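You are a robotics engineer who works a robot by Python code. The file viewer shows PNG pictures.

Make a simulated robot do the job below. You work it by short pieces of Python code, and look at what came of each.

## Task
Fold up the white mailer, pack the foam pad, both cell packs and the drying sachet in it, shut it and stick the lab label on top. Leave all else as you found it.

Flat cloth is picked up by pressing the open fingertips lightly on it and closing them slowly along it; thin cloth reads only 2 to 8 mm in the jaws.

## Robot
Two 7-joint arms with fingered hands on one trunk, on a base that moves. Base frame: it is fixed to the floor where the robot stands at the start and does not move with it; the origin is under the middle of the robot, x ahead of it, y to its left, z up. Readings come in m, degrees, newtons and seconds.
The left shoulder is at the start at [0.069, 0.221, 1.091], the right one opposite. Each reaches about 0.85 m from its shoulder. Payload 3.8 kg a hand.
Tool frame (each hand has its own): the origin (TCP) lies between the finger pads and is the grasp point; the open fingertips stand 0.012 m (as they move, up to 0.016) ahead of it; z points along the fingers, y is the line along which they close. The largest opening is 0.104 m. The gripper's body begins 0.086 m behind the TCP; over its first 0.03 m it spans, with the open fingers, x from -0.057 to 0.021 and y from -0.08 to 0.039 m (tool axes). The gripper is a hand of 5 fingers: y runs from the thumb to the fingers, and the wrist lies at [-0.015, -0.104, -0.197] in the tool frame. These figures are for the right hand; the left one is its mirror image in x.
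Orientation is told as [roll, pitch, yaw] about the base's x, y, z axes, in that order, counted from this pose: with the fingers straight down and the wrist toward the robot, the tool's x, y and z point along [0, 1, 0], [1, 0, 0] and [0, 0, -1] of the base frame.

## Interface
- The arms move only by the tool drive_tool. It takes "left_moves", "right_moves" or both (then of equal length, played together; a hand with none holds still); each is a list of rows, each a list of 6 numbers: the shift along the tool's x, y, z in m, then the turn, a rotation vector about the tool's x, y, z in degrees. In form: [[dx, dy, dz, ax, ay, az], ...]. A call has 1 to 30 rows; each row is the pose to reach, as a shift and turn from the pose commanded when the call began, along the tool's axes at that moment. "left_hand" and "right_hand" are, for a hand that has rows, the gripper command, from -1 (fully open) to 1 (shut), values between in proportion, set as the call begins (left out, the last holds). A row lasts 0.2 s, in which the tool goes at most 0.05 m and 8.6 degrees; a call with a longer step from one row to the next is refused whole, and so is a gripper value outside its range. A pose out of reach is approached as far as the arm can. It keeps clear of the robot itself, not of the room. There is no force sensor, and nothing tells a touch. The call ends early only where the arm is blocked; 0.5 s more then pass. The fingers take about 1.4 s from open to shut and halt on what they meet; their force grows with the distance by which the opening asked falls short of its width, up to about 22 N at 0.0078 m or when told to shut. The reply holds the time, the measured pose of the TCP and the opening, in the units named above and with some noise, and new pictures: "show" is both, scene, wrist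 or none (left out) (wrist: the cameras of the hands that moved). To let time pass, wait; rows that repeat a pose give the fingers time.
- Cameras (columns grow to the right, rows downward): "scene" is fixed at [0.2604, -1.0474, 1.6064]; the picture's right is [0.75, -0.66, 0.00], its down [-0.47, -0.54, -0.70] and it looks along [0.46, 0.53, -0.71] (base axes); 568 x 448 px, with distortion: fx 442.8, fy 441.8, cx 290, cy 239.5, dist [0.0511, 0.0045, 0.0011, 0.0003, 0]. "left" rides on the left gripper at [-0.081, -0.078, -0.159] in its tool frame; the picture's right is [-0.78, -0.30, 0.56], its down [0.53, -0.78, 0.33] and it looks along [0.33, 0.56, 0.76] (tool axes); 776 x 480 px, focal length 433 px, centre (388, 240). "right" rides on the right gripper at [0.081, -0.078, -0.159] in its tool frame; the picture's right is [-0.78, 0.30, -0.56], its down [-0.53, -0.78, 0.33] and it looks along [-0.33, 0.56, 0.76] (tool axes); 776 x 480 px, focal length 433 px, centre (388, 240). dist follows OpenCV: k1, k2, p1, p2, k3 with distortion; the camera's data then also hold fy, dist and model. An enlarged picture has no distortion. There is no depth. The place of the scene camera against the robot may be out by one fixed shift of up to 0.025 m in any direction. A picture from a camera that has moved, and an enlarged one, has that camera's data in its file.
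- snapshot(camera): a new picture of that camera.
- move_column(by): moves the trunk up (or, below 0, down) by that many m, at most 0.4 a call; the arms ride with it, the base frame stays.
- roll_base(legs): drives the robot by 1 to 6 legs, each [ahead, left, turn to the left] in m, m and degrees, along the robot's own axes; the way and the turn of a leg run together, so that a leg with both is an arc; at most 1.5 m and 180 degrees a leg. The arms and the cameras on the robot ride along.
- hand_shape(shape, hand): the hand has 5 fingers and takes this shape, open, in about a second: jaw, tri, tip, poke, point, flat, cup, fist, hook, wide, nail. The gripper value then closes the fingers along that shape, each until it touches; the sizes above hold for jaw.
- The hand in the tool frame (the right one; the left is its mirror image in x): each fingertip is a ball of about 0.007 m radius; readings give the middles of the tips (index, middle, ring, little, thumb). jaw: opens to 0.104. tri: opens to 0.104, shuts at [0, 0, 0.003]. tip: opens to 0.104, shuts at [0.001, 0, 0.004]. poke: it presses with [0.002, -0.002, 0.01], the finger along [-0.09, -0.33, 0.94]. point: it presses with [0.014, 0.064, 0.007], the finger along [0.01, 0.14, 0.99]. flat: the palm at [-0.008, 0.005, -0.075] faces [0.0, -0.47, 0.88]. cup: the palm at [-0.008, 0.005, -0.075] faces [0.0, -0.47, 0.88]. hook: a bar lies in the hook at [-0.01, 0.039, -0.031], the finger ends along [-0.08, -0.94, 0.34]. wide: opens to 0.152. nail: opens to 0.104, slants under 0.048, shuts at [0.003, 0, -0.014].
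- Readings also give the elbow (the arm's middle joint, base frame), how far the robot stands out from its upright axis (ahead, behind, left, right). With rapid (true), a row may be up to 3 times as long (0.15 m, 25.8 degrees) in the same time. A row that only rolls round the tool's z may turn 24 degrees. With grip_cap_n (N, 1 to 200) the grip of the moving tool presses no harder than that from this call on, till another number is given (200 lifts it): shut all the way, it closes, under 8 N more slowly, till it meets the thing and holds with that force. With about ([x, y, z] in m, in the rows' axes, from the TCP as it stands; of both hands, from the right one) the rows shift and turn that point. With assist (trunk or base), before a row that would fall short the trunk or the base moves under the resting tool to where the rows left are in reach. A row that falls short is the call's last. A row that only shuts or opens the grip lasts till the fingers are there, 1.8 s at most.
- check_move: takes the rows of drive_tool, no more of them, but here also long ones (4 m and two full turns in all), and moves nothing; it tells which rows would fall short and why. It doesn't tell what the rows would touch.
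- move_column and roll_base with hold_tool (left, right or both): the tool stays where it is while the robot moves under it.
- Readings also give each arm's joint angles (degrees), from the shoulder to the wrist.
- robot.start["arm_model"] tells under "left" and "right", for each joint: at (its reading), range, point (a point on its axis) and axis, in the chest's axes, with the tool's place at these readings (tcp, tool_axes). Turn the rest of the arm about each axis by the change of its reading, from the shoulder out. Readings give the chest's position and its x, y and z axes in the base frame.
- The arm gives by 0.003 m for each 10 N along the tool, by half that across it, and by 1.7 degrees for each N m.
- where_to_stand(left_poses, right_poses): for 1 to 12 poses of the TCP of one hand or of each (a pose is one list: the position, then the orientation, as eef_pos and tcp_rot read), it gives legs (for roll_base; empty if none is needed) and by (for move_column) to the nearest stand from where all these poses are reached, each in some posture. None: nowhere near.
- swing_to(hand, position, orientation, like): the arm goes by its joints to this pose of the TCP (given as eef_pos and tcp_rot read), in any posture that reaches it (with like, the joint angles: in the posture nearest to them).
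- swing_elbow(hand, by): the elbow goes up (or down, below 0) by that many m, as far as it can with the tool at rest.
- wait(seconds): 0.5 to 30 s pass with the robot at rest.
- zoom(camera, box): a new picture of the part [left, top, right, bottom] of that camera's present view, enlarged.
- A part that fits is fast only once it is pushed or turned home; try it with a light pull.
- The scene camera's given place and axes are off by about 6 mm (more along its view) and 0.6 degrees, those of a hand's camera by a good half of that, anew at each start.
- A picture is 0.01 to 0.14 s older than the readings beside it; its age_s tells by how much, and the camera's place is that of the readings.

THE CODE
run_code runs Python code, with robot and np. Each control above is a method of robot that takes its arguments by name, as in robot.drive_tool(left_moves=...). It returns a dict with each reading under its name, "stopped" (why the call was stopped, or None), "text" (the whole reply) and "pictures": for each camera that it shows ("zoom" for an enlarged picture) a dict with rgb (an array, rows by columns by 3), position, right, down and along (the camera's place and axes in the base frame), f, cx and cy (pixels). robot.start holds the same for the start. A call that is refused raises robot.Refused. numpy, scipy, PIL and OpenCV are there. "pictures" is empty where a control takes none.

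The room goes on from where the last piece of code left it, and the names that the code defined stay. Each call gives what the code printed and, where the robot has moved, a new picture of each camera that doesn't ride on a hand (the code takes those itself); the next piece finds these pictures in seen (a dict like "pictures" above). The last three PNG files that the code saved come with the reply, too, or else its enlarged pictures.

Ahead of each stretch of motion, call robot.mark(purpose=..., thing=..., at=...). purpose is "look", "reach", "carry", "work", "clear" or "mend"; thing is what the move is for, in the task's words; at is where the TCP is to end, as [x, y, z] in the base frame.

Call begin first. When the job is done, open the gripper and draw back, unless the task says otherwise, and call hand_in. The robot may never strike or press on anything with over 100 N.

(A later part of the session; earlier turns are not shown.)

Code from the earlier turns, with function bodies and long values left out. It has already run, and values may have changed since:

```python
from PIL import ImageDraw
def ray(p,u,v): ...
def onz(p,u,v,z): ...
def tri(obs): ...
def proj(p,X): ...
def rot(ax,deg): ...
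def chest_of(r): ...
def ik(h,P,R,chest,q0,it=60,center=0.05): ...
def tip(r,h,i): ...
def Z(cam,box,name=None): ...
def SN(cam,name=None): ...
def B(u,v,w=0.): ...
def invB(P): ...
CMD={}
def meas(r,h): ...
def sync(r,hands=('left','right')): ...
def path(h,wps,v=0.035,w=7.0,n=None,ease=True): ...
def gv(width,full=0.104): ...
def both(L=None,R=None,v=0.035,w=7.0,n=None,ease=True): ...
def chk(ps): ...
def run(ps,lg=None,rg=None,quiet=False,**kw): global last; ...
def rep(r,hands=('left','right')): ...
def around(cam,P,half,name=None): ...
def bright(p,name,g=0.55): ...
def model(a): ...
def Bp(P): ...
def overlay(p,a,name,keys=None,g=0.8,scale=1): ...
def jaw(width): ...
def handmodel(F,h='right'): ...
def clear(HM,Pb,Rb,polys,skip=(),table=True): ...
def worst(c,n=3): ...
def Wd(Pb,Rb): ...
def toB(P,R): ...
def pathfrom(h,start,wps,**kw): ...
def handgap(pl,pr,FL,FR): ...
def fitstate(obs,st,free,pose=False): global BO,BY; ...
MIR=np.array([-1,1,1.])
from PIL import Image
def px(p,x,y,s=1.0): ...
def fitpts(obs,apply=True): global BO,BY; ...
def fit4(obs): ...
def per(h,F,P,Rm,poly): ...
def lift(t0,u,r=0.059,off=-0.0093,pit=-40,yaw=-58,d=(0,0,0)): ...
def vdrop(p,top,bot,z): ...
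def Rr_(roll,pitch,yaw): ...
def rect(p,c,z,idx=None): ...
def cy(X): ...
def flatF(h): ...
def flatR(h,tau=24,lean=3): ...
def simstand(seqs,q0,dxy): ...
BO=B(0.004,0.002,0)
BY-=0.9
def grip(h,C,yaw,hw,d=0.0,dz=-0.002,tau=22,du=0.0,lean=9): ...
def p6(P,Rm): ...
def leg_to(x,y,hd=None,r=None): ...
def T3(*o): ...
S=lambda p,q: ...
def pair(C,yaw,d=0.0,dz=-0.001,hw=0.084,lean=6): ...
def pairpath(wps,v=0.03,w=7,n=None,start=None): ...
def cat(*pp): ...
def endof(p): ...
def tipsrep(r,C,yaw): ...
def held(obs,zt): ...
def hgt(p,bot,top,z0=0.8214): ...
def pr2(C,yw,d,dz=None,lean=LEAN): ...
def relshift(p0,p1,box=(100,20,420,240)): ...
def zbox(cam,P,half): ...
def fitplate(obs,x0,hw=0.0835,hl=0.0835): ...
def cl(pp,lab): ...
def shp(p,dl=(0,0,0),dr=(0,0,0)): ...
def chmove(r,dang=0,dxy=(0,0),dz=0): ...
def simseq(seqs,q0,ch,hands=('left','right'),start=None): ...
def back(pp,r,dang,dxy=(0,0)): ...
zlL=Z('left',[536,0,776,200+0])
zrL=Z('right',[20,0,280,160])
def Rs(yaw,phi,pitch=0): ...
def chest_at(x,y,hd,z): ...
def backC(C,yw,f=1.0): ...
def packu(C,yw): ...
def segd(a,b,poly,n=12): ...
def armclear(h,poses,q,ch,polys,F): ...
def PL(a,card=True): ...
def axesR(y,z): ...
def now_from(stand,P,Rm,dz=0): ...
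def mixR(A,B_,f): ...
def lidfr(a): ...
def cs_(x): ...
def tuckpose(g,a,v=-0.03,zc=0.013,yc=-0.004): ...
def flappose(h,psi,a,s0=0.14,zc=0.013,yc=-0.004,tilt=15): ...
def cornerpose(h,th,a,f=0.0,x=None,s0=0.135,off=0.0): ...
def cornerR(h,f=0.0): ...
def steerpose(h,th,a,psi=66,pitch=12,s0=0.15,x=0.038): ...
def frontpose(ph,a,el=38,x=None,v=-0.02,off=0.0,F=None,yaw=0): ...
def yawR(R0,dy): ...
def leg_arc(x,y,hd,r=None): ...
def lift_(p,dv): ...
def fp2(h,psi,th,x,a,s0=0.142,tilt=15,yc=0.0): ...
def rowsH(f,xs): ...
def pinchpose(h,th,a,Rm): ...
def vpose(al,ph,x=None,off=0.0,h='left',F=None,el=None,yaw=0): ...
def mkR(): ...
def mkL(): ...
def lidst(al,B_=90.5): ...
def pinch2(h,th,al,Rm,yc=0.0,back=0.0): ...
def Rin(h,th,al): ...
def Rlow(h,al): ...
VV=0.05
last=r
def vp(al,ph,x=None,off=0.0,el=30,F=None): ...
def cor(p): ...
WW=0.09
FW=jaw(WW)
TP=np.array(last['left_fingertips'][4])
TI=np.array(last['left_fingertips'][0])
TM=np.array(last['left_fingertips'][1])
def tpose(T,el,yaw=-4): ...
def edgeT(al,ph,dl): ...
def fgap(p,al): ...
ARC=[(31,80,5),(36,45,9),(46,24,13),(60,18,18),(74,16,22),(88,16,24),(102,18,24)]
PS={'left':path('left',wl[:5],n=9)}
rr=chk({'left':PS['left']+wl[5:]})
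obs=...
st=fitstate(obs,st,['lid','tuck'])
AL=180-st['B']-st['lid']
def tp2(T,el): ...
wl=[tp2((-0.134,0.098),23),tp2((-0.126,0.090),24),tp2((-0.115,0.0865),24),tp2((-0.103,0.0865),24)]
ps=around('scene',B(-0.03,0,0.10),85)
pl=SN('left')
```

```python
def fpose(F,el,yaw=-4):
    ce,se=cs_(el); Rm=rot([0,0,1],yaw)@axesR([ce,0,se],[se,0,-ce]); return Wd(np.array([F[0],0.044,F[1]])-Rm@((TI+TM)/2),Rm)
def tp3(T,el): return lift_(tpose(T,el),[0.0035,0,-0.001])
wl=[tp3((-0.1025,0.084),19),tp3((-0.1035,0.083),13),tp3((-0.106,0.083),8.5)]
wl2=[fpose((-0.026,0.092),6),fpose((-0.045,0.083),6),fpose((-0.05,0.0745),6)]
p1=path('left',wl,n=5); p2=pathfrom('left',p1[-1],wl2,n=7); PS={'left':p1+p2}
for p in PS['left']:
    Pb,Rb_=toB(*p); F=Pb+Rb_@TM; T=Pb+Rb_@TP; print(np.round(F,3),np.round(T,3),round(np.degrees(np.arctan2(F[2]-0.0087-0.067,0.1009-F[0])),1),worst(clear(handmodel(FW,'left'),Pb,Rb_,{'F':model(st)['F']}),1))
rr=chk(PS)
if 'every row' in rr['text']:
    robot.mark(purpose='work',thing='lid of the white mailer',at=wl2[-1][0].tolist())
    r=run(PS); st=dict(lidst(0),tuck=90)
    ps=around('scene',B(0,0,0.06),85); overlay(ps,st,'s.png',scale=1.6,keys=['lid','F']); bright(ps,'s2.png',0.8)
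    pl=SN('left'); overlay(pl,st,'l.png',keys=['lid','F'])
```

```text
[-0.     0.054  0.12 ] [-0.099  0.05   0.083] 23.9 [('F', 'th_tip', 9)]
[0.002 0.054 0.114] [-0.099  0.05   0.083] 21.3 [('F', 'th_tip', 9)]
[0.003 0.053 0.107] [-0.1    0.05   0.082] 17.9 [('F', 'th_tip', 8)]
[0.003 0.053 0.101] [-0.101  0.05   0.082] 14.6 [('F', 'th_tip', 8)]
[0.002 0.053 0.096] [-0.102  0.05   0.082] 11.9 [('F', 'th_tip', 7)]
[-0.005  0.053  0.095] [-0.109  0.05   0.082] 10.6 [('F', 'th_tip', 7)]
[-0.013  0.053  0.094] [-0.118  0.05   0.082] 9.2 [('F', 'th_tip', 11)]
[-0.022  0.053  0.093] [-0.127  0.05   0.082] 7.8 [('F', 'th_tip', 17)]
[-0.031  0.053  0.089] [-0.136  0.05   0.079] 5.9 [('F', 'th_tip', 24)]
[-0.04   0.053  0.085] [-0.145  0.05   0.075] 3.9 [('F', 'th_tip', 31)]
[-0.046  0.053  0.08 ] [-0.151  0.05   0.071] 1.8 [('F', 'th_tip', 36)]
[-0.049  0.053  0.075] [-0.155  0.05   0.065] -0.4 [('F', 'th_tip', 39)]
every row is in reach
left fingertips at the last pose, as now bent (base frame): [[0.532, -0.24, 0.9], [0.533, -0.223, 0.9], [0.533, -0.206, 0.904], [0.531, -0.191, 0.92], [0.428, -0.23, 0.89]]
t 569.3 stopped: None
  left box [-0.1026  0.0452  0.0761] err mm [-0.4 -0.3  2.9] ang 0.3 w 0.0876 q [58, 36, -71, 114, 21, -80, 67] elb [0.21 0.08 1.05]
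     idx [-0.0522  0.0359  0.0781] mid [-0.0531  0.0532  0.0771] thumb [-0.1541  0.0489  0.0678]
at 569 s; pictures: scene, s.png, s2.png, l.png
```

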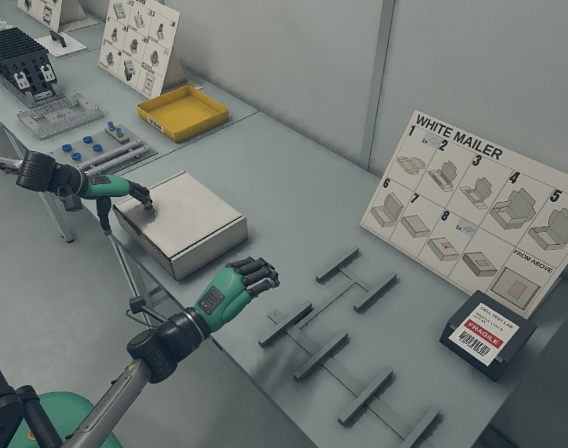

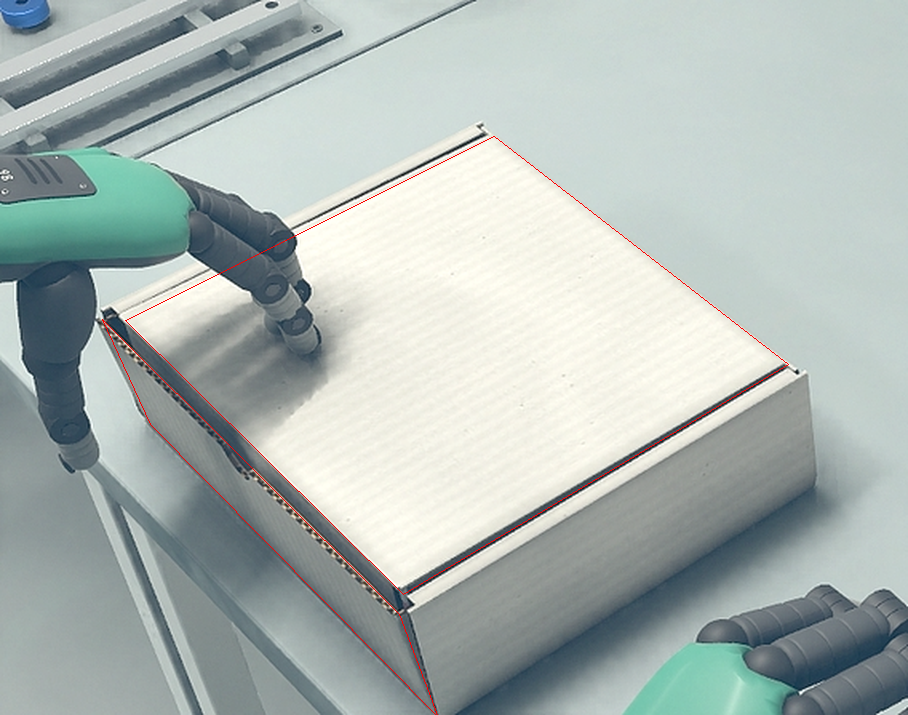

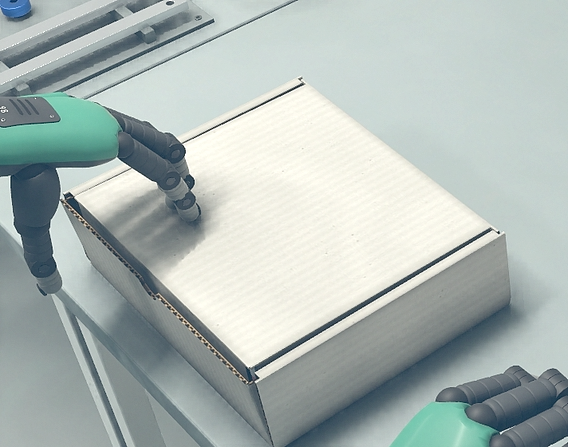

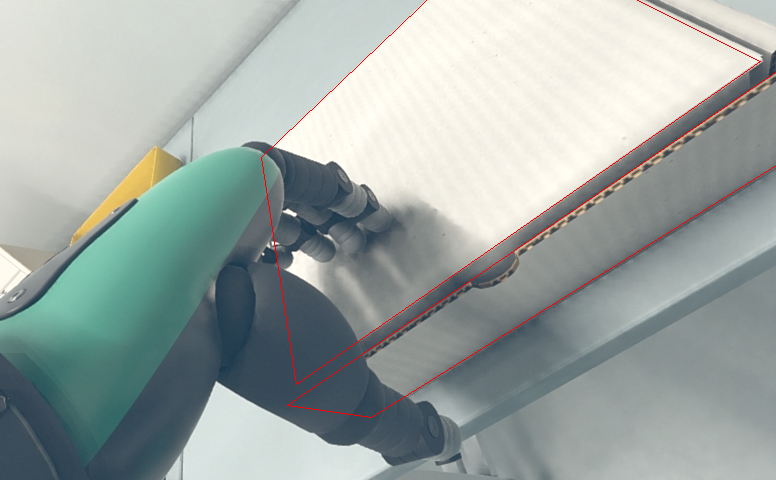

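```python
r=run({'left':[fpose((-0.051,0.0715),6),fpose((-0.051,0.0695),6)]})
ps0=around('scene',B(-0.07,-0.09,0.06),32); bright(ps0,'s0.png',0.8)
LP=fpose((-0.03,0.15),12)
robot.mark(purpose='clear',thing='lid of the white mailer',at=LP[0].tolist())
r=run({'left':path('left',[fpose((-0.05,0.09),6),LP],n=5)})
ps1=around('scene',B(-0.07,-0.09,0.06),32); bright(ps1,'s1.png',0.8)
ps=around('scene',B(0,0,0.06),85); overlay(ps,st,'s.png',scale=1.6,keys=['lid','F'])
```

```text
t 570.2 stopped: None
  left box [-0.1045  0.0448  0.0694] err mm [-1.4 -0.7  1.2] ang 0.3 w 0.0889 q [57, 36, -71, 113, 21, -79, 68] elb [0.21 0.08 1.06]
     idx [-0.0541  0.0354  0.0714] mid [-0.052   0.0519  0.0706] thumb [-0.156   0.0485  0.0611]
t 571.6 stopped: None
  left box [-0.0832  0.0437  0.1449] err mm [-1.4 -1.7  1.7] ang 0.2 w 0.0891 q [63, 36, -67, 116, 23, -83, 66] elb [0.22 0.08 1.08]
     idx [-0.0331  0.0344  0.1519] mid [-0.0313  0.0508  0.1523] thumb [-0.1336  0.0474  0.1316]
at 572 s; pictures: scene, s0.png, s1.png, s.png
```

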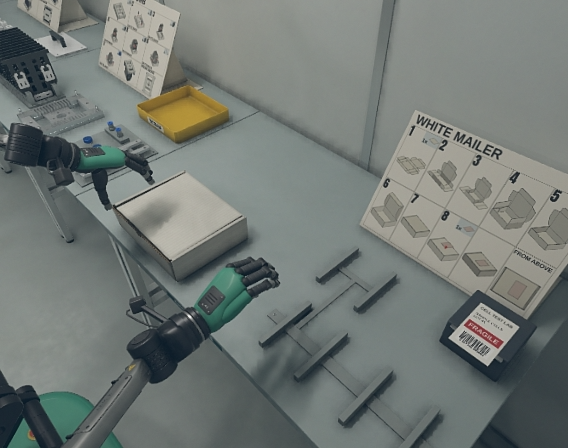

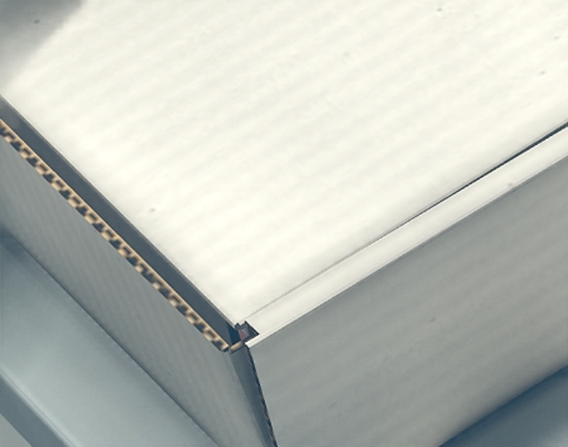

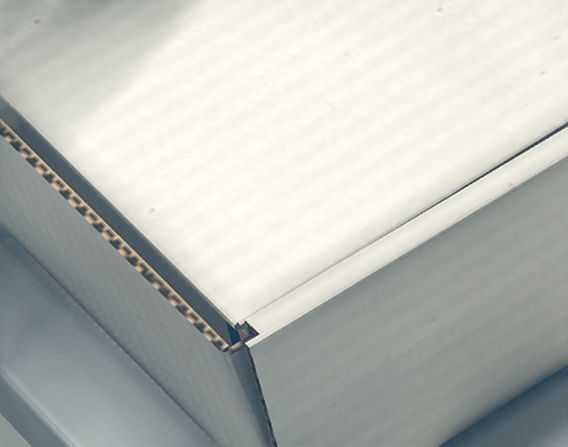

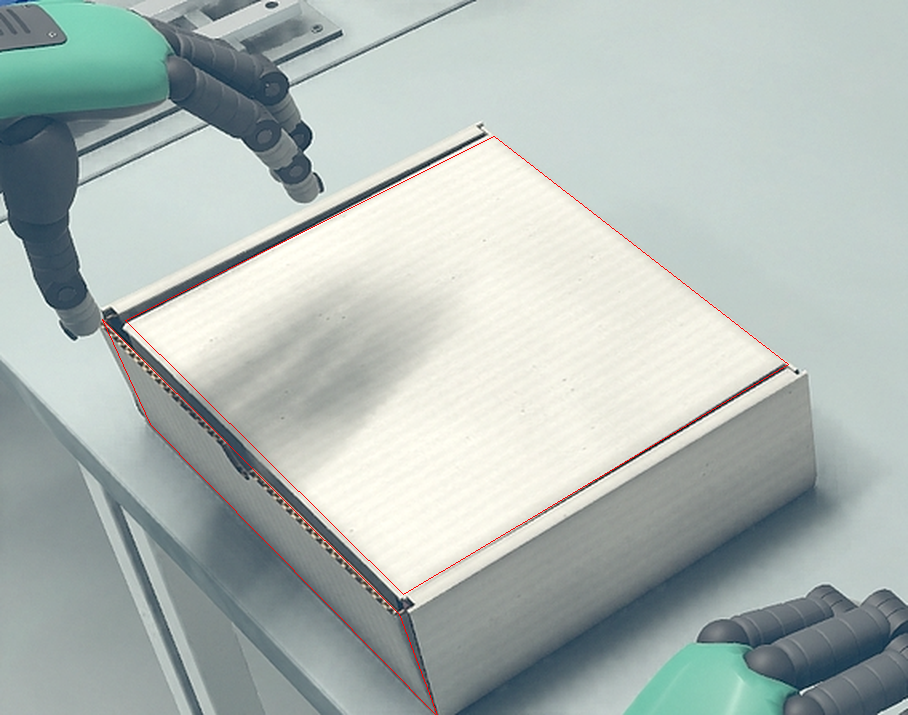

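```python
import cv2
zc2=Z('scene',[470,235,568,325]); bright(zc2,'c.png',0.8)
zsL=Z('scene',[425,280,545,390]); bright(zsL,'d.png',0.7)
for nm,o in(('plate L front',[(zlL,376,174),(zrL,413,360),(zsL,146,190)]),('plate R front',[(zlL,511,447),(zsL,349,329)]),('body top front-left',[(zlL,392,120),(zrL,372,365),(zsL,140,166)]),('body bottom front-left',[(zlL,224,145),(zrL,583,350),(zsL,105,255)])):
    X,e=tri(o); print(nm,np.round(X,4),e)
```

```text
plate L front [ 0.7907 -0.8868  0.8918] [0.0008, 0.0012, 0.0004]
plate R front [ 0.7956 -0.9862  0.8912] [0.0003, 0.0003]
body top front-left [ 0.7999 -0.8776  0.8917] [0.0003, 0.0006, 0.0004]
body bottom front-left [ 0.7988 -0.8793  0.8198] [0.0008, 0.0006, 0.0012]
at 572 s; pictures: c.png, d.png
```

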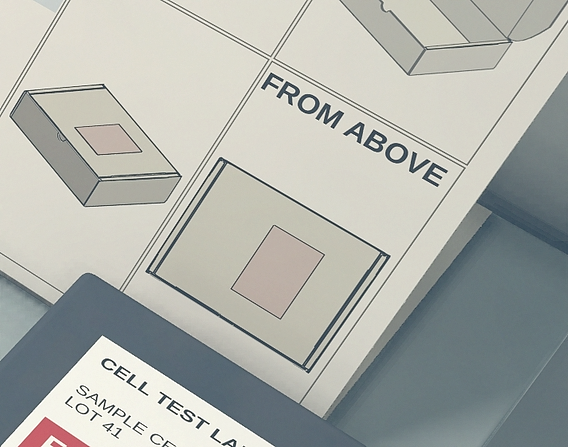

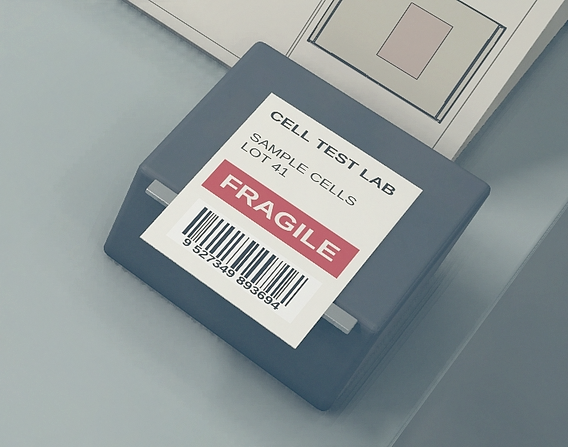

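```python
Hm=cv2.getPerspectiveTransform(np.float32([(220,158),(390,253),(307,371),(146,272)]),np.float32([(0.103,0.1265),(0.103,-0.1265),(-0.103,-0.1265),(-0.103,0.1265)]))
LC=cv2.perspectiveTransform(np.float32([[(274,225),(325,253),(279,319),(231,289)]]),Hm)[0]; print(np.round(LC,4),LC.mean(0))
LN=np.array([0.7685,-0.9379,0.8926]); LY=1.9
Rz=rot([0,0,1],LY)
def Rlab(p,yaw=LY): c,s=cs_(p); return rot([0,0,1],yaw)@axesR([s,0,c],[c,0,-s])
# dispenser as polygons
def quad(*P): return invB(np.array([LN+Rz@np.array(p) for p in P]))
DISP={'plate':quad((0.0235,0.05,-0.002),(0.0235,-0.05,-0.002),(0.033,-0.05,-0.002),(0.033,0.05,-0.002)),'front':quad((0.033,0.06,-0.002),(0.033,-0.06,-0.002),(0.033,-0.06,-0.072),(0.033,0.06,-0.072)),'label':quad((0,0.038,0),(0,-0.038,0),(0.113,-0.038,0),(0.113,0.038,0))}
ps=SN('scene')
for uv in((343,421),(389,370),(398,447),(439,411)): print('rail',np.round(onz(ps,*uv,0.838),3))
for p in(28,32,35):
    Rm=Rlab(p); F0=jaw(0.002); P=LN+Rz@np.array([0.013,0,0])-Rm@np.array([0,0,0.003])
    print(p,'wrist',np.round(P+Rm@np.array([-0.015,-0.104,-0.197]),3),[np.round(rot([0,0,1],-LY)@(P+Rm@np.array(F0[k][-1])-LN),4).tolist() for k in('idx','mid','ring','lit','th')],worst(clear(handmodel(F0),*toB(P,Rm),DISP),4))
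```

```text
[[ 0.0563  0.0158]
 [ 0.0578 -0.0595]
 [-0.059  -0.0589]
 [-0.0576  0.0158]] [-0.0006 -0.0217]
rail [ 0.533 -0.865  0.838]
rail [ 0.666 -0.856  0.838]
rail [ 0.57  -0.952  0.838]
rail [ 0.67  -0.961  0.838]
28 wrist [ 0.557 -0.96   0.895] [[0.0176, 0.006, 0.0066], [0.0176, -0.011, 0.0066], [0.0146, -0.027, 0.0094], [0.0048, -0.042, 0.0167], [0.0088, -0.0, -0.0079]] [('label', 'th', -3), ('plate', 'mid_tip', 2), ('front', 'mid_tip', 9), ('table', 'wrist_tip', 28)]
32 wrist [ 0.557 -0.96   0.91 ] [[0.0181, 0.006, 0.0063], [0.0181, -0.011, 0.0063], [0.0152, -0.027, 0.0092], [0.0059, -0.042, 0.0173], [0.0082, -0.0, -0.0076]] [('label', 'th', -4), ('plate', 'mid_tip', 1), ('front', 'mid_tip', 9), ('table', 'wrist_tip', 44)]
35 wrist [ 0.559 -0.96   0.922] [[0.0184, 0.006, 0.006], [0.0184, -0.011, 0.006], [0.0157, -0.027, 0.0091], [0.0069, -0.042, 0.0176], [0.0078, -0.0, -0.0073]] [('label', 'th', -4), ('plate', 'mid_tip', 1), ('front', 'mid_tip', 8), ('table', 'wrist_tip', 56)]
at 572 s; pictures: none, as the robot has not moved
```

```python
RP=Rlab(30); GP=(LN+Rz@np.array([0.014,0,0])-RP@np.array([0,0,0.003]),RP)
robot.mark(purpose='reach',thing='lab label',at=GP[0].tolist())
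r=robot.roll_base(legs=[leg_arc(0.125,-0.575,2.3)]); last=r; print(r['stopped'],r['robot x, y, heading']); sync(r)
PRE=(GP[0]+Rz@np.array([-0.04,0,0.012]),RP)
PS={'right':path('right',[PRE],v=0.02)}; rr=chk({'right':PS['right']+[GP]})
q=np.array(r['right_joint angles']); q,e,mg,pts=ik('right',*GP,chest_of(r),q); print(np.round(q),e,mg,np.round(pts[3],3),np.round(pts[5],3)); rep(r)
```

```text
None [0.1209, -0.5768, 2.3]
every row is in reach
right fingertips at the last pose, as now bent (base frame): [[0.794, -0.931, 0.914], [0.795, -0.948, 0.914], [0.792, -0.964, 0.917], [0.783, -0.98, 0.924], [0.769, -0.937, 0.872]]
[ 30.  56. -50.  78. -90. -34. 153.] 3.380059760375048e-16 18.510469631886167 [ 0.267 -1.024  1.044] [ 0.558 -0.96   0.902]
t 574.1 stopped: None
  left box [ 0.0455 -0.2444  0.1438] err mm [0. 0. 0.] ang 0.0 w 0.0891 q [63, 36, -68, 116, 23, -83, 66] elb [ 0.36 -0.2   1.07]
     idx [ 0.0955 -0.254   0.1507] mid [ 0.0974 -0.2376  0.1511] thumb [-0.0049 -0.2405  0.1306]
  right box [ 0.0864 -0.6337  0.1426] err mm [0. 0. 0.] ang 0.0 w 0.0325 q [6, 76, -30, 114, -56, -38, 125] elb [ 0.2  -1.07  1.12]
     idx [ 0.103  -0.6271  0.16  ] mid [ 0.1035 -0.6449  0.1594] thumb [ 0.0744 -0.6332  0.1202]
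at 574 s; pictures: scene
```

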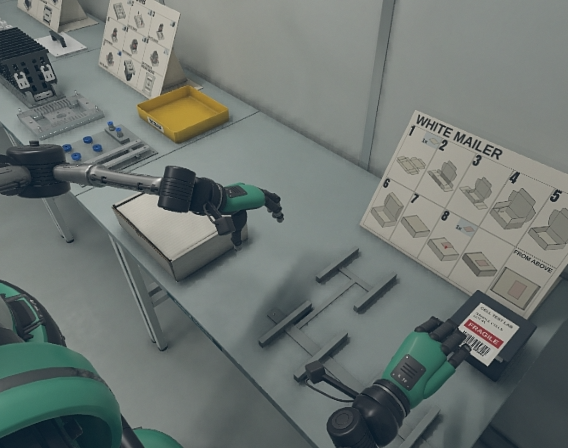

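```python
r=run(PS,rg=gv(0.03)); print([np.round(rot([0,0,1],-LY)@(tip(r,'right',i)-LN),4) for i in(0,1,4)])
pr=SN('right')
def ovl(p,polys,name,g=0.7):
    im=p['rgb'].astype(float)/255; im=(im/np.percentile(im,99.5)).clip(0,1)**g; im=Image.fromarray((im*255).astype(np.uint8)); d=ImageDraw.Draw(im)
    for poly in polys:
        uv=proj(p,Bp(poly)); d.line([tuple(x) for x in np.vstack([uv,uv[:1]])],fill=(255,0,0),width=1)
    im.save(name)
ovl(pr,[DISP['label']],'r.png'); zr=around('right',LN,110); ovl(zr,[DISP['label']],'z.png')
ps=Z('scene',[310,300,500,448]); bright(ps,'s.png',0.6)
```

```text
t 575.7 stopped: None
  right box [ 0.1349 -0.6677  0.0826] err mm [-0.2  1.2  0.9] ang 0.4 w 0.0306 q [15, 59, -34, 89, -89, -33, 149] elb [ 0.22 -1.04  1.04]
     idx [ 0.1491 -0.6619  0.0993] mid [ 0.1491 -0.6787  0.0996] thumb [ 0.1268 -0.6675  0.0612]
[array([-0.0146,  0.0069,  0.0311]), array([-0.0146, -0.0099,  0.0314]), array([-0.0369,  0.0014, -0.007 ])]
at 576 s; pictures: scene, r.png, z.png, s.png
```

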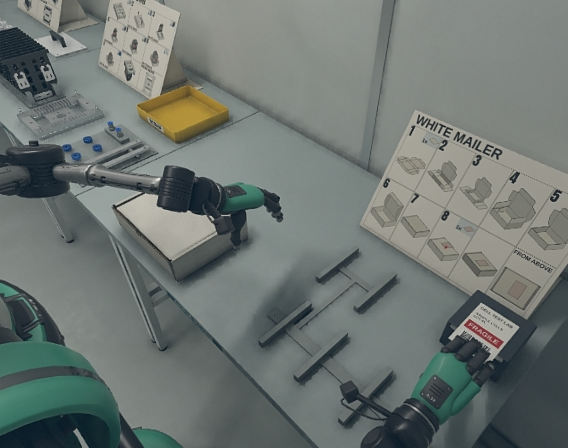

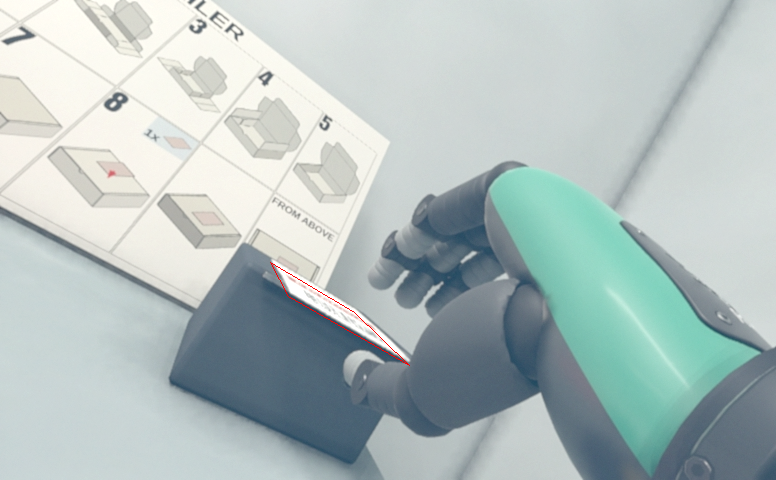

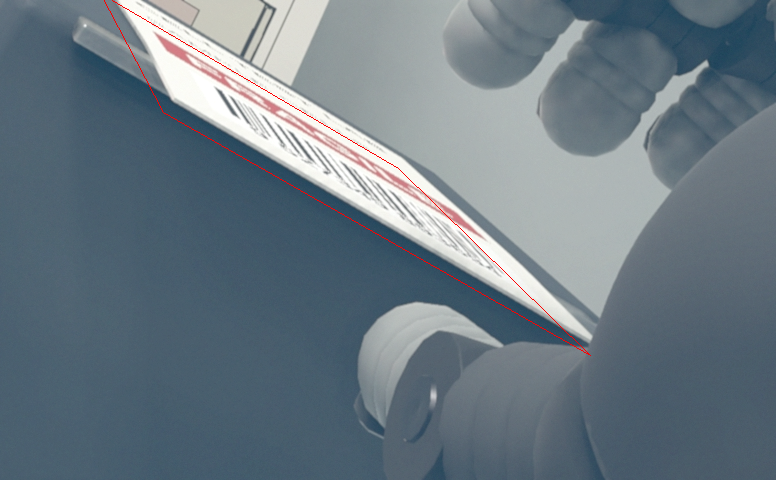

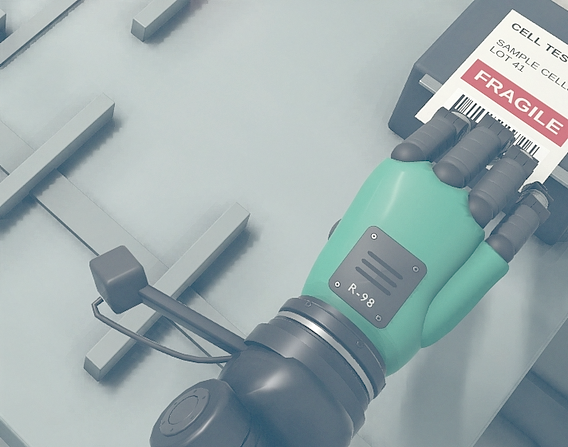

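```python
GP2=(GP[0]+Rz@np.array([0.0005,-0.001,0.0005]),RP)
r=run({'right':path('right',[(GP2[0]+Rz@np.array([-0.022,0,0.001]),RP),GP2],n=5)},quiet=True); print([np.round(rot([0,0,1],-LY)@(tip(r,'right',i)-LN),4) for i in(0,1,4)])
z0=Z('right',[250,215,490,375]); bright(z0,'z0.png',0.7)
r=run({'right':[GP2]*4},rg=1,grip_cap_n=10,quiet=True); print(r['right_width'],[np.round(rot([0,0,1],-LY)@(tip(r,'right',i)-LN),4) for i in range(5)])
z1=Z('right',[250,215,490,375]); bright(z1,'z1.png',0.7)
ps=Z('scene',[425,280,545,390]); bright(ps,'s.png',0.7)
```

```text
[array([0.0247, 0.0056, 0.0199]), array([ 0.0247, -0.0112,  0.0203]), array([ 0.0023,  0.0001, -0.0181])]
0.0002 [array([0.0162, 0.0048, 0.0096]), array([ 0.017 , -0.011 ,  0.0108]), array([ 0.0125, -0.0281,  0.0105]), array([ 0.0001, -0.0417,  0.0149]), array([ 0.0087, -0.0002,  0.0005])]
at 580 s; pictures: scene, z0.png, z1.png, s.png
```

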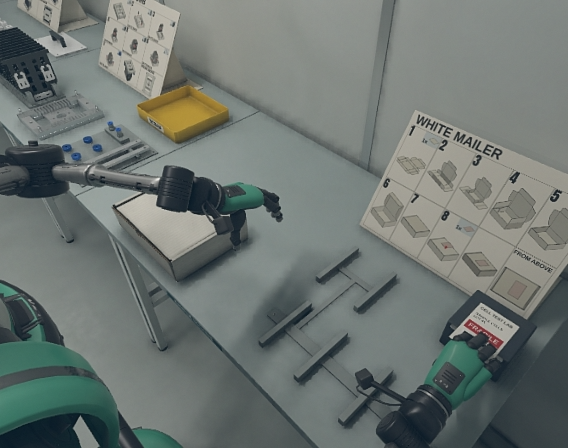

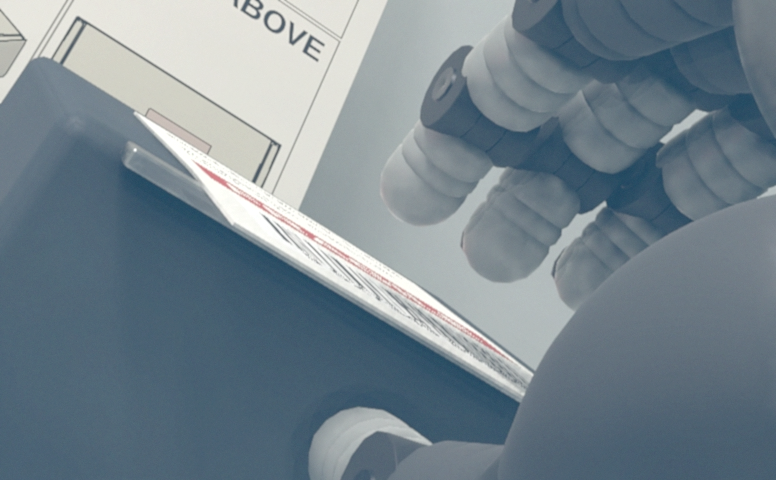

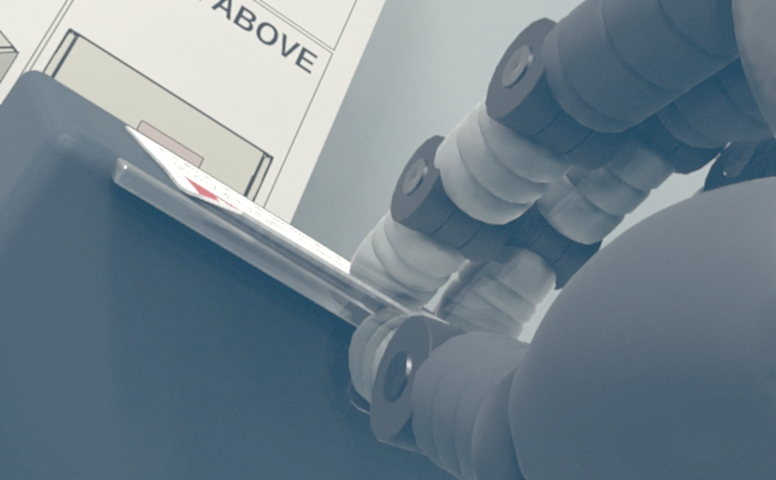

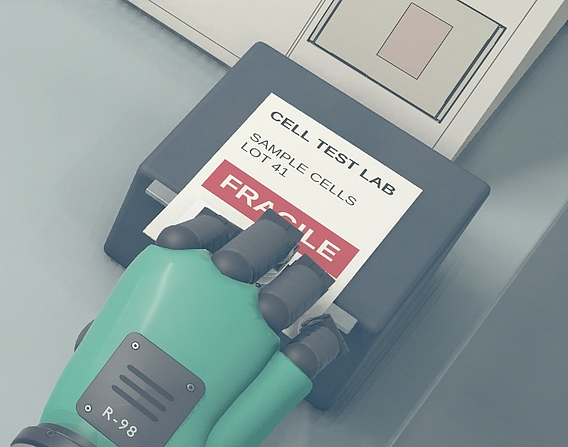

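```python
robot.mark(purpose='carry',thing='lab label',at=B(-0.045,-0.022,0.1).tolist())
wl=[(GP2[0]+Rz@np.array(dv),RP) for dv in((0.003,0,0.018),(0.007,0,0.036),(0.011,0,0.055),(0.012,0,0.072))]
r=run({'right':path('right',wl,n=7)}); print(r['right_width'])
pr=SN('right'); bright(pr,'r.png',0.7)
ps=Z('scene',[415,255,555,385]); bright(ps,'s.png',0.7)
pl=SN('left'); bright(pl,'l.png',0.7)
```

```text
t 581.5 stopped: None
  right box [ 0.1853 -0.6674  0.1448] err mm [-2.3  2.3  2.6] ang 0.2 w 0.0001 q [24, 56, -31, 87, -80, -22, 138] elb [ 0.26 -1.03  1.04]
     idx [ 0.1913 -0.662   0.1471] mid [ 0.1912 -0.6784  0.1489] thumb [ 0.1841 -0.6677  0.1388]
0.0001
at 582 s; pictures: scene, r.png, s.png, l.png
```

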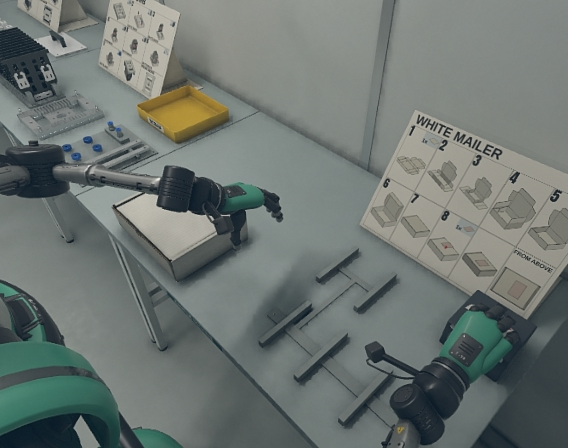

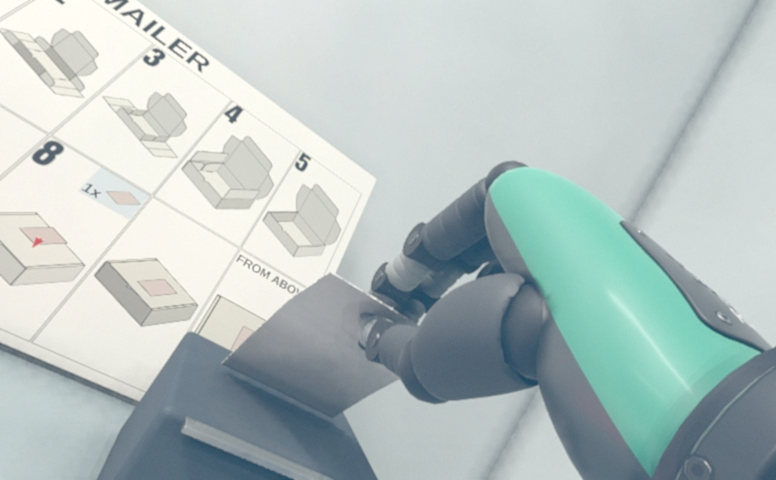

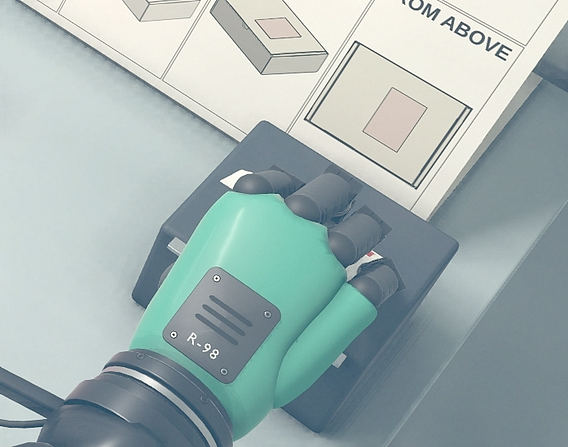

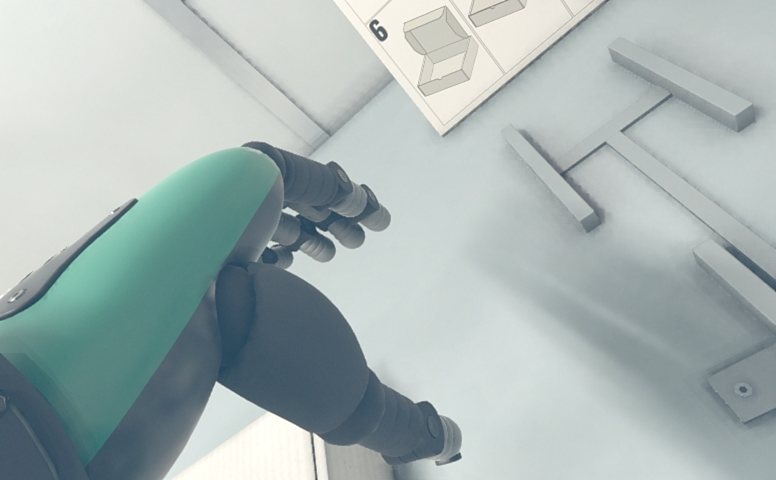

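```python
def onplane(p,uv,P0,nrm):
    o,d=ray(p,*uv); return o+d*((P0-o)@nrm)/(d@nrm)
zr=Z('right',[190,250,460,430]); bright(zr,'z.png',0.7)
Pm,Rm=meas(last,'right'); lat=Rz@np.array([0,1,0]); th=tip(last,'right',4)
for nm,uv,s in(('NL',(330,273),1),('mid L',(272,313),1),('FL',(222,363),1),('FR',(332,417),-1)):
    X=onplane(pr,uv,th+lat*s*0.038,lat); print(nm,np.round(X,4),'from TCP',np.round(rot([0,0,1],-LY)@(X-Pm),4))
print(onz(pr,222,363,0.8935),onz(pr,332,417,0.8935))
```

```text
NL [ 0.7773 -0.8986  0.9756] from TCP [-0.0115  0.0377  0.0064]
mid L [ 0.8288 -0.8969  0.9421] from TCP [ 0.0399  0.0377 -0.0271]
FL [ 0.8698 -0.8955  0.8964] from TCP [ 0.081   0.0377 -0.0728]
FR [ 0.8693 -0.9716  0.897 ] from TCP [ 0.078  -0.0383 -0.0722]
[ 0.8786 -0.8968  0.8935] [ 0.8801 -0.9763  0.8935]
at 582 s; pictures: z.png
```

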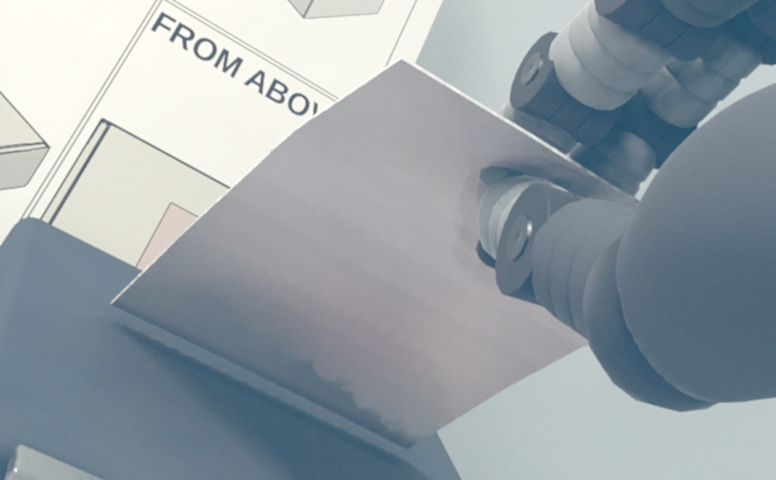

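```python
def lidtop(u): return 0.0685-(0.1009-u)*np.tan(np.radians(1.2))
LV=-0.0217; PST=(0.02,-0.305,1.7)
def Rpl(p): return Rlab(p,BY)
def rl(u,hh,p): return (B(u,LV,lidtop(u)+hh),Rpl(p))
FS=jaw(0.0)
def lpress(u,v,hh,el=-5,yaw=0):
    ce,se=cs_(el); Rm=rot([0,0,1],yaw)@axesR([ce,0,se],[se,0,-ce]); pt=np.array(FS['mid'][-1])*MIR
    return Wd(np.array([u,v,lidtop(u)+0.008+hh])-Rm@pt,Rm)
R_hi=rl(-0.035,0.085,22); R_end=rl(-0.046,0.023,24)
L_wait=lpress(0.06,0.055,0.075,el=-8); L_on=lpress(0.040,LV,0.0,el=-8)
print(handgap([toB(*L_wait)]*2+[toB(*L_on)],[toB(*R_hi),toB(*R_end),toB(*R_end)],FS,FS),handgap([toB(*L_on)],[toB(*R_end)],FS,FS))
aC=dict(lidst(-1.2),tuck=89); print(worst(clear(handmodel(FS),*toB(*R_end),PL(aC,False)),3))
x0,y0,h0=last['robot x, y, heading']; ch=chest_at(*PST,1.2046)
UP=(CMD['right'][0]+[-0.03,0.06,0.028],Rlab(24))
def rode(p): Q=rot([0,0,1],PST[2]-h0); return (np.array([PST[0],PST[1],0])+Q@(p[0]-[x0,y0,0]),Q@p[1])
simseq([('hi',{'right':R_hi}),('end',{'right':R_end})],{'right':last['right_joint angles']},ch,hands=('right',),start={'right':rode(UP)})
simseq([('wait',{'left':L_wait}),('on',{'left':L_on}),('near',{'left':lpress(-0.05,LV,0,el=-8)})],{'left':last['left_joint angles']},ch,hands=('left',),start={'left':rode(CMD['left'])})
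```

```text
((43, 'th', 'mid_tip'), 2) ((43, 'th', 'mid_tip'), 0)
[('F', 'th', 5), ('lid', 'th_tip', 7), ('tuck', 'th', 9)]
right
   ('hi', 33, np.float64(0.0), [16, 16, -50, 106, -83, -52, 89], [0.13, -0.58, 0.92])
   ('end', 40, np.float64(0.0), [16, 18, -56, 99, -87, -57, 98], [0.13, -0.59, 0.92])
left
   ('wait', 33, np.float64(0.0), [84, 22, -75, 74, 55, -79, 51], [0.32, 0.01, 1.15])
   ('on', 35, np.float64(0.0), [80, 12, -82, 69, 49, -73, 60], [0.33, -0.04, 1.13])
   ('near', 34, np.float64(0.0), [79, 21, -86, 94, 47, -81, 75], [0.32, 0.0, 1.13])
at 582 s; pictures: none, as the robot has not moved
```

```python
r=run({'right':path('right',[(CMD['right'][0]+[-0.004,0.004,0.018],mixR(CMD['right'][1],UP[1],0.5)),UP],v=0.022)},quiet=True)
r=robot.roll_base(legs=[leg_arc(*PST)]); last=r; print(r['stopped'],r['robot x, y, heading']); sync(r)
R_hi=rl(-0.030,0.082,22)
PS=both([L_wait],[(B(0.0,-0.15,0.175),Rpl(23)),R_hi],v=0.03,w=7)
print(len(PS['left']),handgap([toB(*p) for p in PS['left']],[toB(*p) for p in PS['right']],jaw(0.05),FS)); rr=chk(PS)
if 'every row' in rr['text'] and not r['stopped']:
    r=run(PS,lg=gv(0.004))
    st=aC; pr=SN('right'); overlay(pr,st,'r.png',keys=['lid']); pl=SN('left'); overlay(pl,st,'l.png',keys=['lid'])
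    ps=around('scene',B(0,0,0.09),80); overlay(ps,st,'s.png',scale=1.6,keys=['lid'])
```

```text
None [0.0194, -0.3032, 1.8]
14 ((60, 'th_tip', 'idx_tip'), 13)
every row is in reach
left fingertips at the last pose, as now bent (base frame): [[0.688, -0.233, 0.969], [0.689, -0.216, 0.969], [0.689, -0.199, 0.973], [0.69, -0.184, 0.989], [0.585, -0.231, 0.985]]
right fingertips at the last pose, as now bent (base frame): [[0.563, -0.291, 0.975], [0.563, -0.308, 0.976], [0.558, -0.324, 0.974], [0.548, -0.339, 0.979], [0.557, -0.297, 0.966]]
t 589.1 stopped: None
  left box [0.0553 0.0431 0.1568] err mm [ 1.7 -0.9  1.2] ang 0.1 w 0.0074 q [75, 18, -61, 74, 44, -85, 46] elb [ 0.32 -0.01  1.12]
     idx [0.0613 0.0375 0.153 ] mid [0.0626 0.0535 0.1526] thumb [0.045  0.0436 0.1559]
  right box [-0.0283 -0.0223  0.1481] err mm [ 1.7 -0.6  0.4] ang 0.2 w 0.0001 q [20, 19, -54, 106, -79, -56, 90] elb [ 0.16 -0.59  0.93]
     idx [-0.0233 -0.0157  0.1516] mid [-0.0242 -0.0334  0.1513] thumb [-0.0287 -0.0226  0.142 ]
at 589 s; pictures: scene, r.png, l.png, s.png
```

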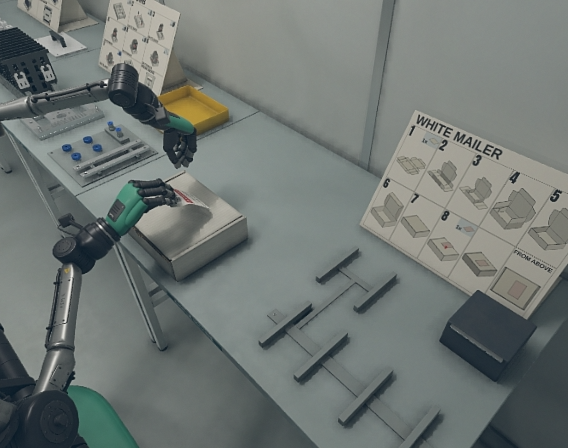

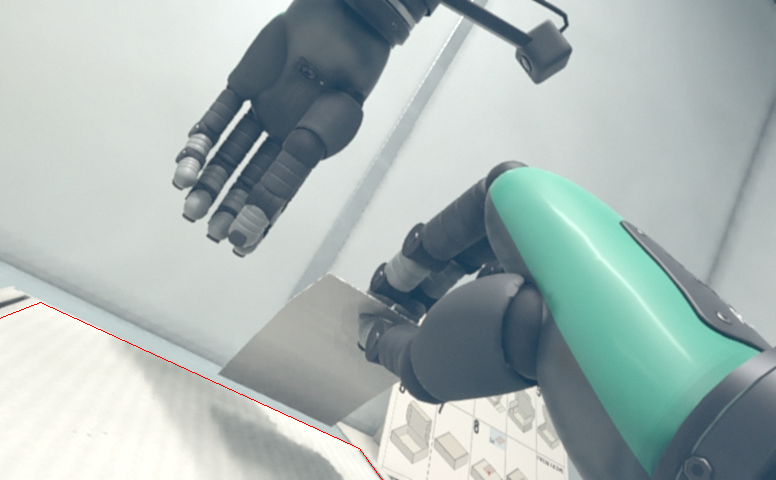

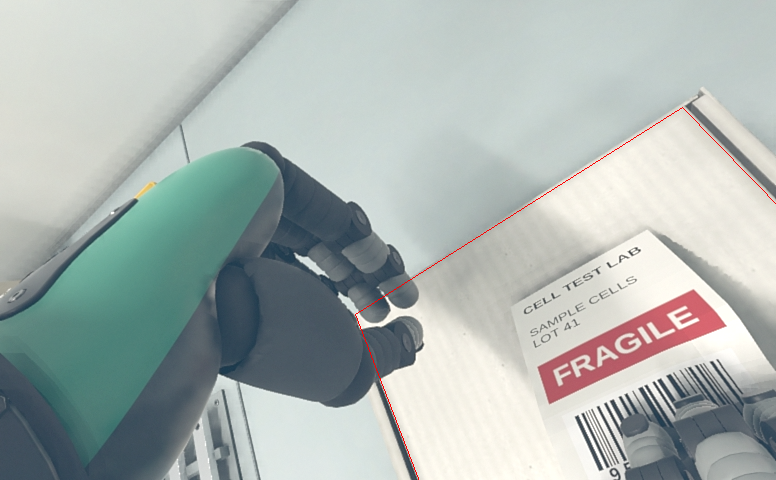

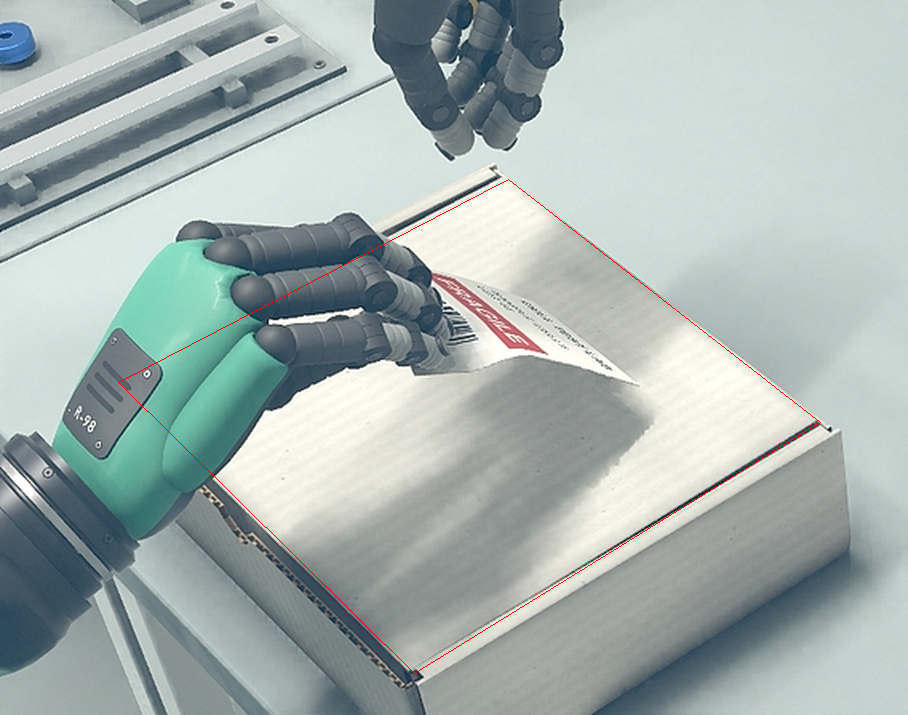

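```python
import inspect
pl=SN('left'); pr=SN('right'); 
ps=around('scene',B(0,-0.02,0.09),70)
bright(pl,'a.png',0.7); bright(pr,'b.png',0.7); bright(ps,'c.png',0.8)
print(ps['rgb'].shape)
rep(last)
```

```text
(447, 568, 3)
t 589.1 stopped: None
  left box [0.0553 0.0431 0.1568] err mm [ 1.7 -0.9  1.2] ang 0.1 w 0.0074 q [75, 18, -61, 74, 44, -85, 46] elb [ 0.32 -0.01  1.12]
     idx [0.0613 0.0375 0.153 ] mid [0.0626 0.0535 0.1526] thumb [0.045  0.0436 0.1559]
  right box [-0.0283 -0.0223  0.1481] err mm [ 1.7 -0.6  0.4] ang 0.2 w 0.0001 q [20, 19, -54, 106, -79, -56, 90] elb [ 0.16 -0.59  0.93]
     idx [-0.0233 -0.0157  0.1516] mid [-0.0242 -0.0334  0.1513] thumb [-0.0287 -0.0226  0.142 ]
at 589 s; pictures: a.png, b.png, c.png
```

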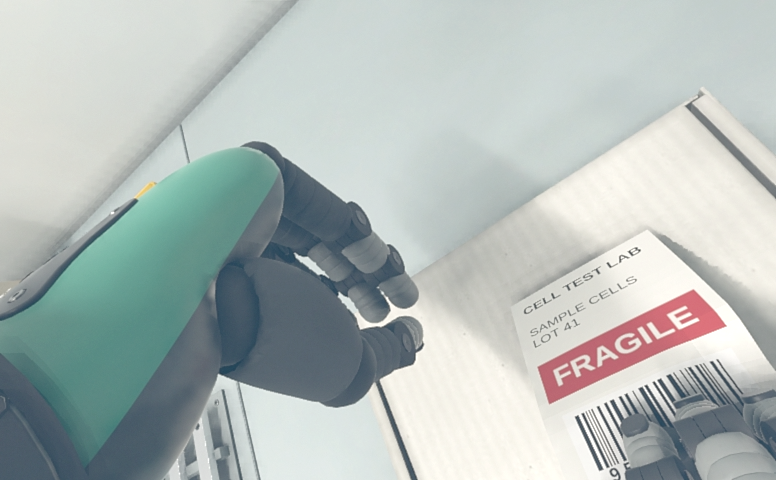

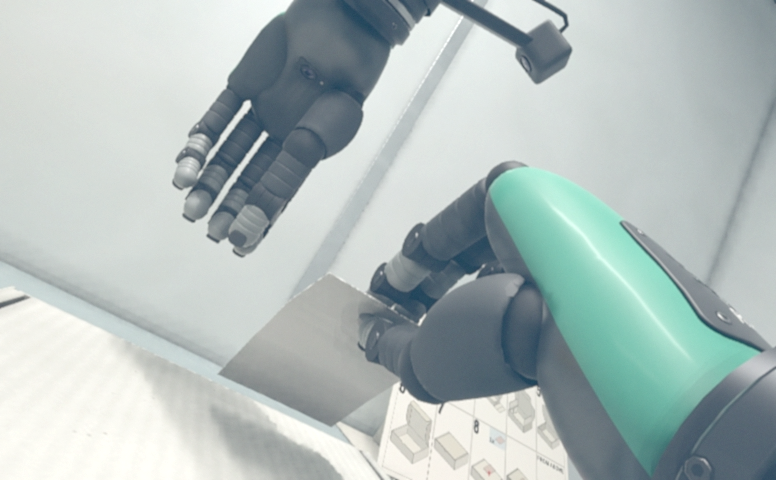

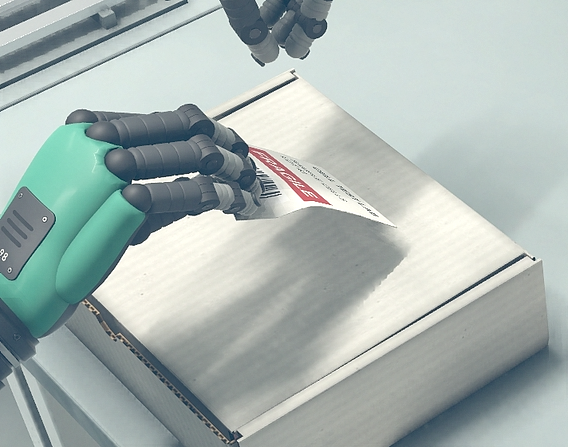

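```python
FL,r1=tri([(pl,511,305),(pr,219,374)]); FR,r2=tri([(pl,648,229),(pr,329,426),(ps,398,226)])
print(invB(FL),r1,invB(FR),r2, np.linalg.norm(FL-FR))
NL,r3=tri([(pl,574,480),(pr,329,273)]); print('NL?',invB(NL),r3)
# lid corners
for nm,(u,v) in dict(farL=(291,71),farR=(541,259),nearR=(238,440)).items():
    print(nm,invB(onz(ps,u,v,BO[2]+0.067)))
print('pl farR',invB(onz(pl,702,90,BO[2]+0.068)))
ovl(pl,[[(-0.098,-0.1145,0.064),(0.101,-0.1145,0.0685),(0.101,0.1145,0.0685),(-0.098,0.1145,0.064)]],'a.png')
ovl(ps,[[(-0.098,-0.1145,0.064),(0.101,-0.1145,0.0685),(0.101,0.1145,0.0685),(-0.098,0.1145,0.064)],[(-0.057,LV-0.038,0.065),(0.057,LV-0.038,0.0675),(0.057,LV+0.038,0.0675),(-0.057,LV+0.038,0.065)]],'b.png')
print(FS.keys()); print({k:np.round(v,4).tolist() for k,v in FS.items()})
```

```text
[0.0512 0.0129 0.0829] [0.0011, 0.0011] [ 0.0509 -0.0618  0.0838] [0.0021, 0.0016, 0.001] 0.07465538736872362
NL? [-0.0232  0.0082  0.1555] [0.0011, 0.0011]
farL [0.1008 0.1279 0.067 ]
farR [ 0.104  -0.1239  0.067 ]
nearR [-0.1012 -0.1233  0.067 ]
pl farR [ 0.103  -0.1257  0.068 ]
dict_keys(['idx', 'mid', 'ring', 'lit', 'th'])
{'idx': [[0.009, 0.02, -0.035], [0.007, 0.013, -0.012], [0.006, 0.007, 0.004]], 'mid': [[-0.009, 0.033, -0.032], [-0.011, 0.02, -0.008], [-0.011, 0.007, 0.004]], 'ring': [[-0.027, 0.028, -0.035], [-0.027, 0.018, -0.013], [-0.027, 0.008, 0.0]], 'lit': [[-0.044, 0.018, -0.046], [-0.043, 0.014, -0.027], [-0.042, 0.01, -0.012]], 'th': [[0.002, -0.027, -0.05], [0.0, -0.016, -0.018], [0.0, -0.008, 0.003]]}
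at 589 s; pictures: a.png, b.png
```

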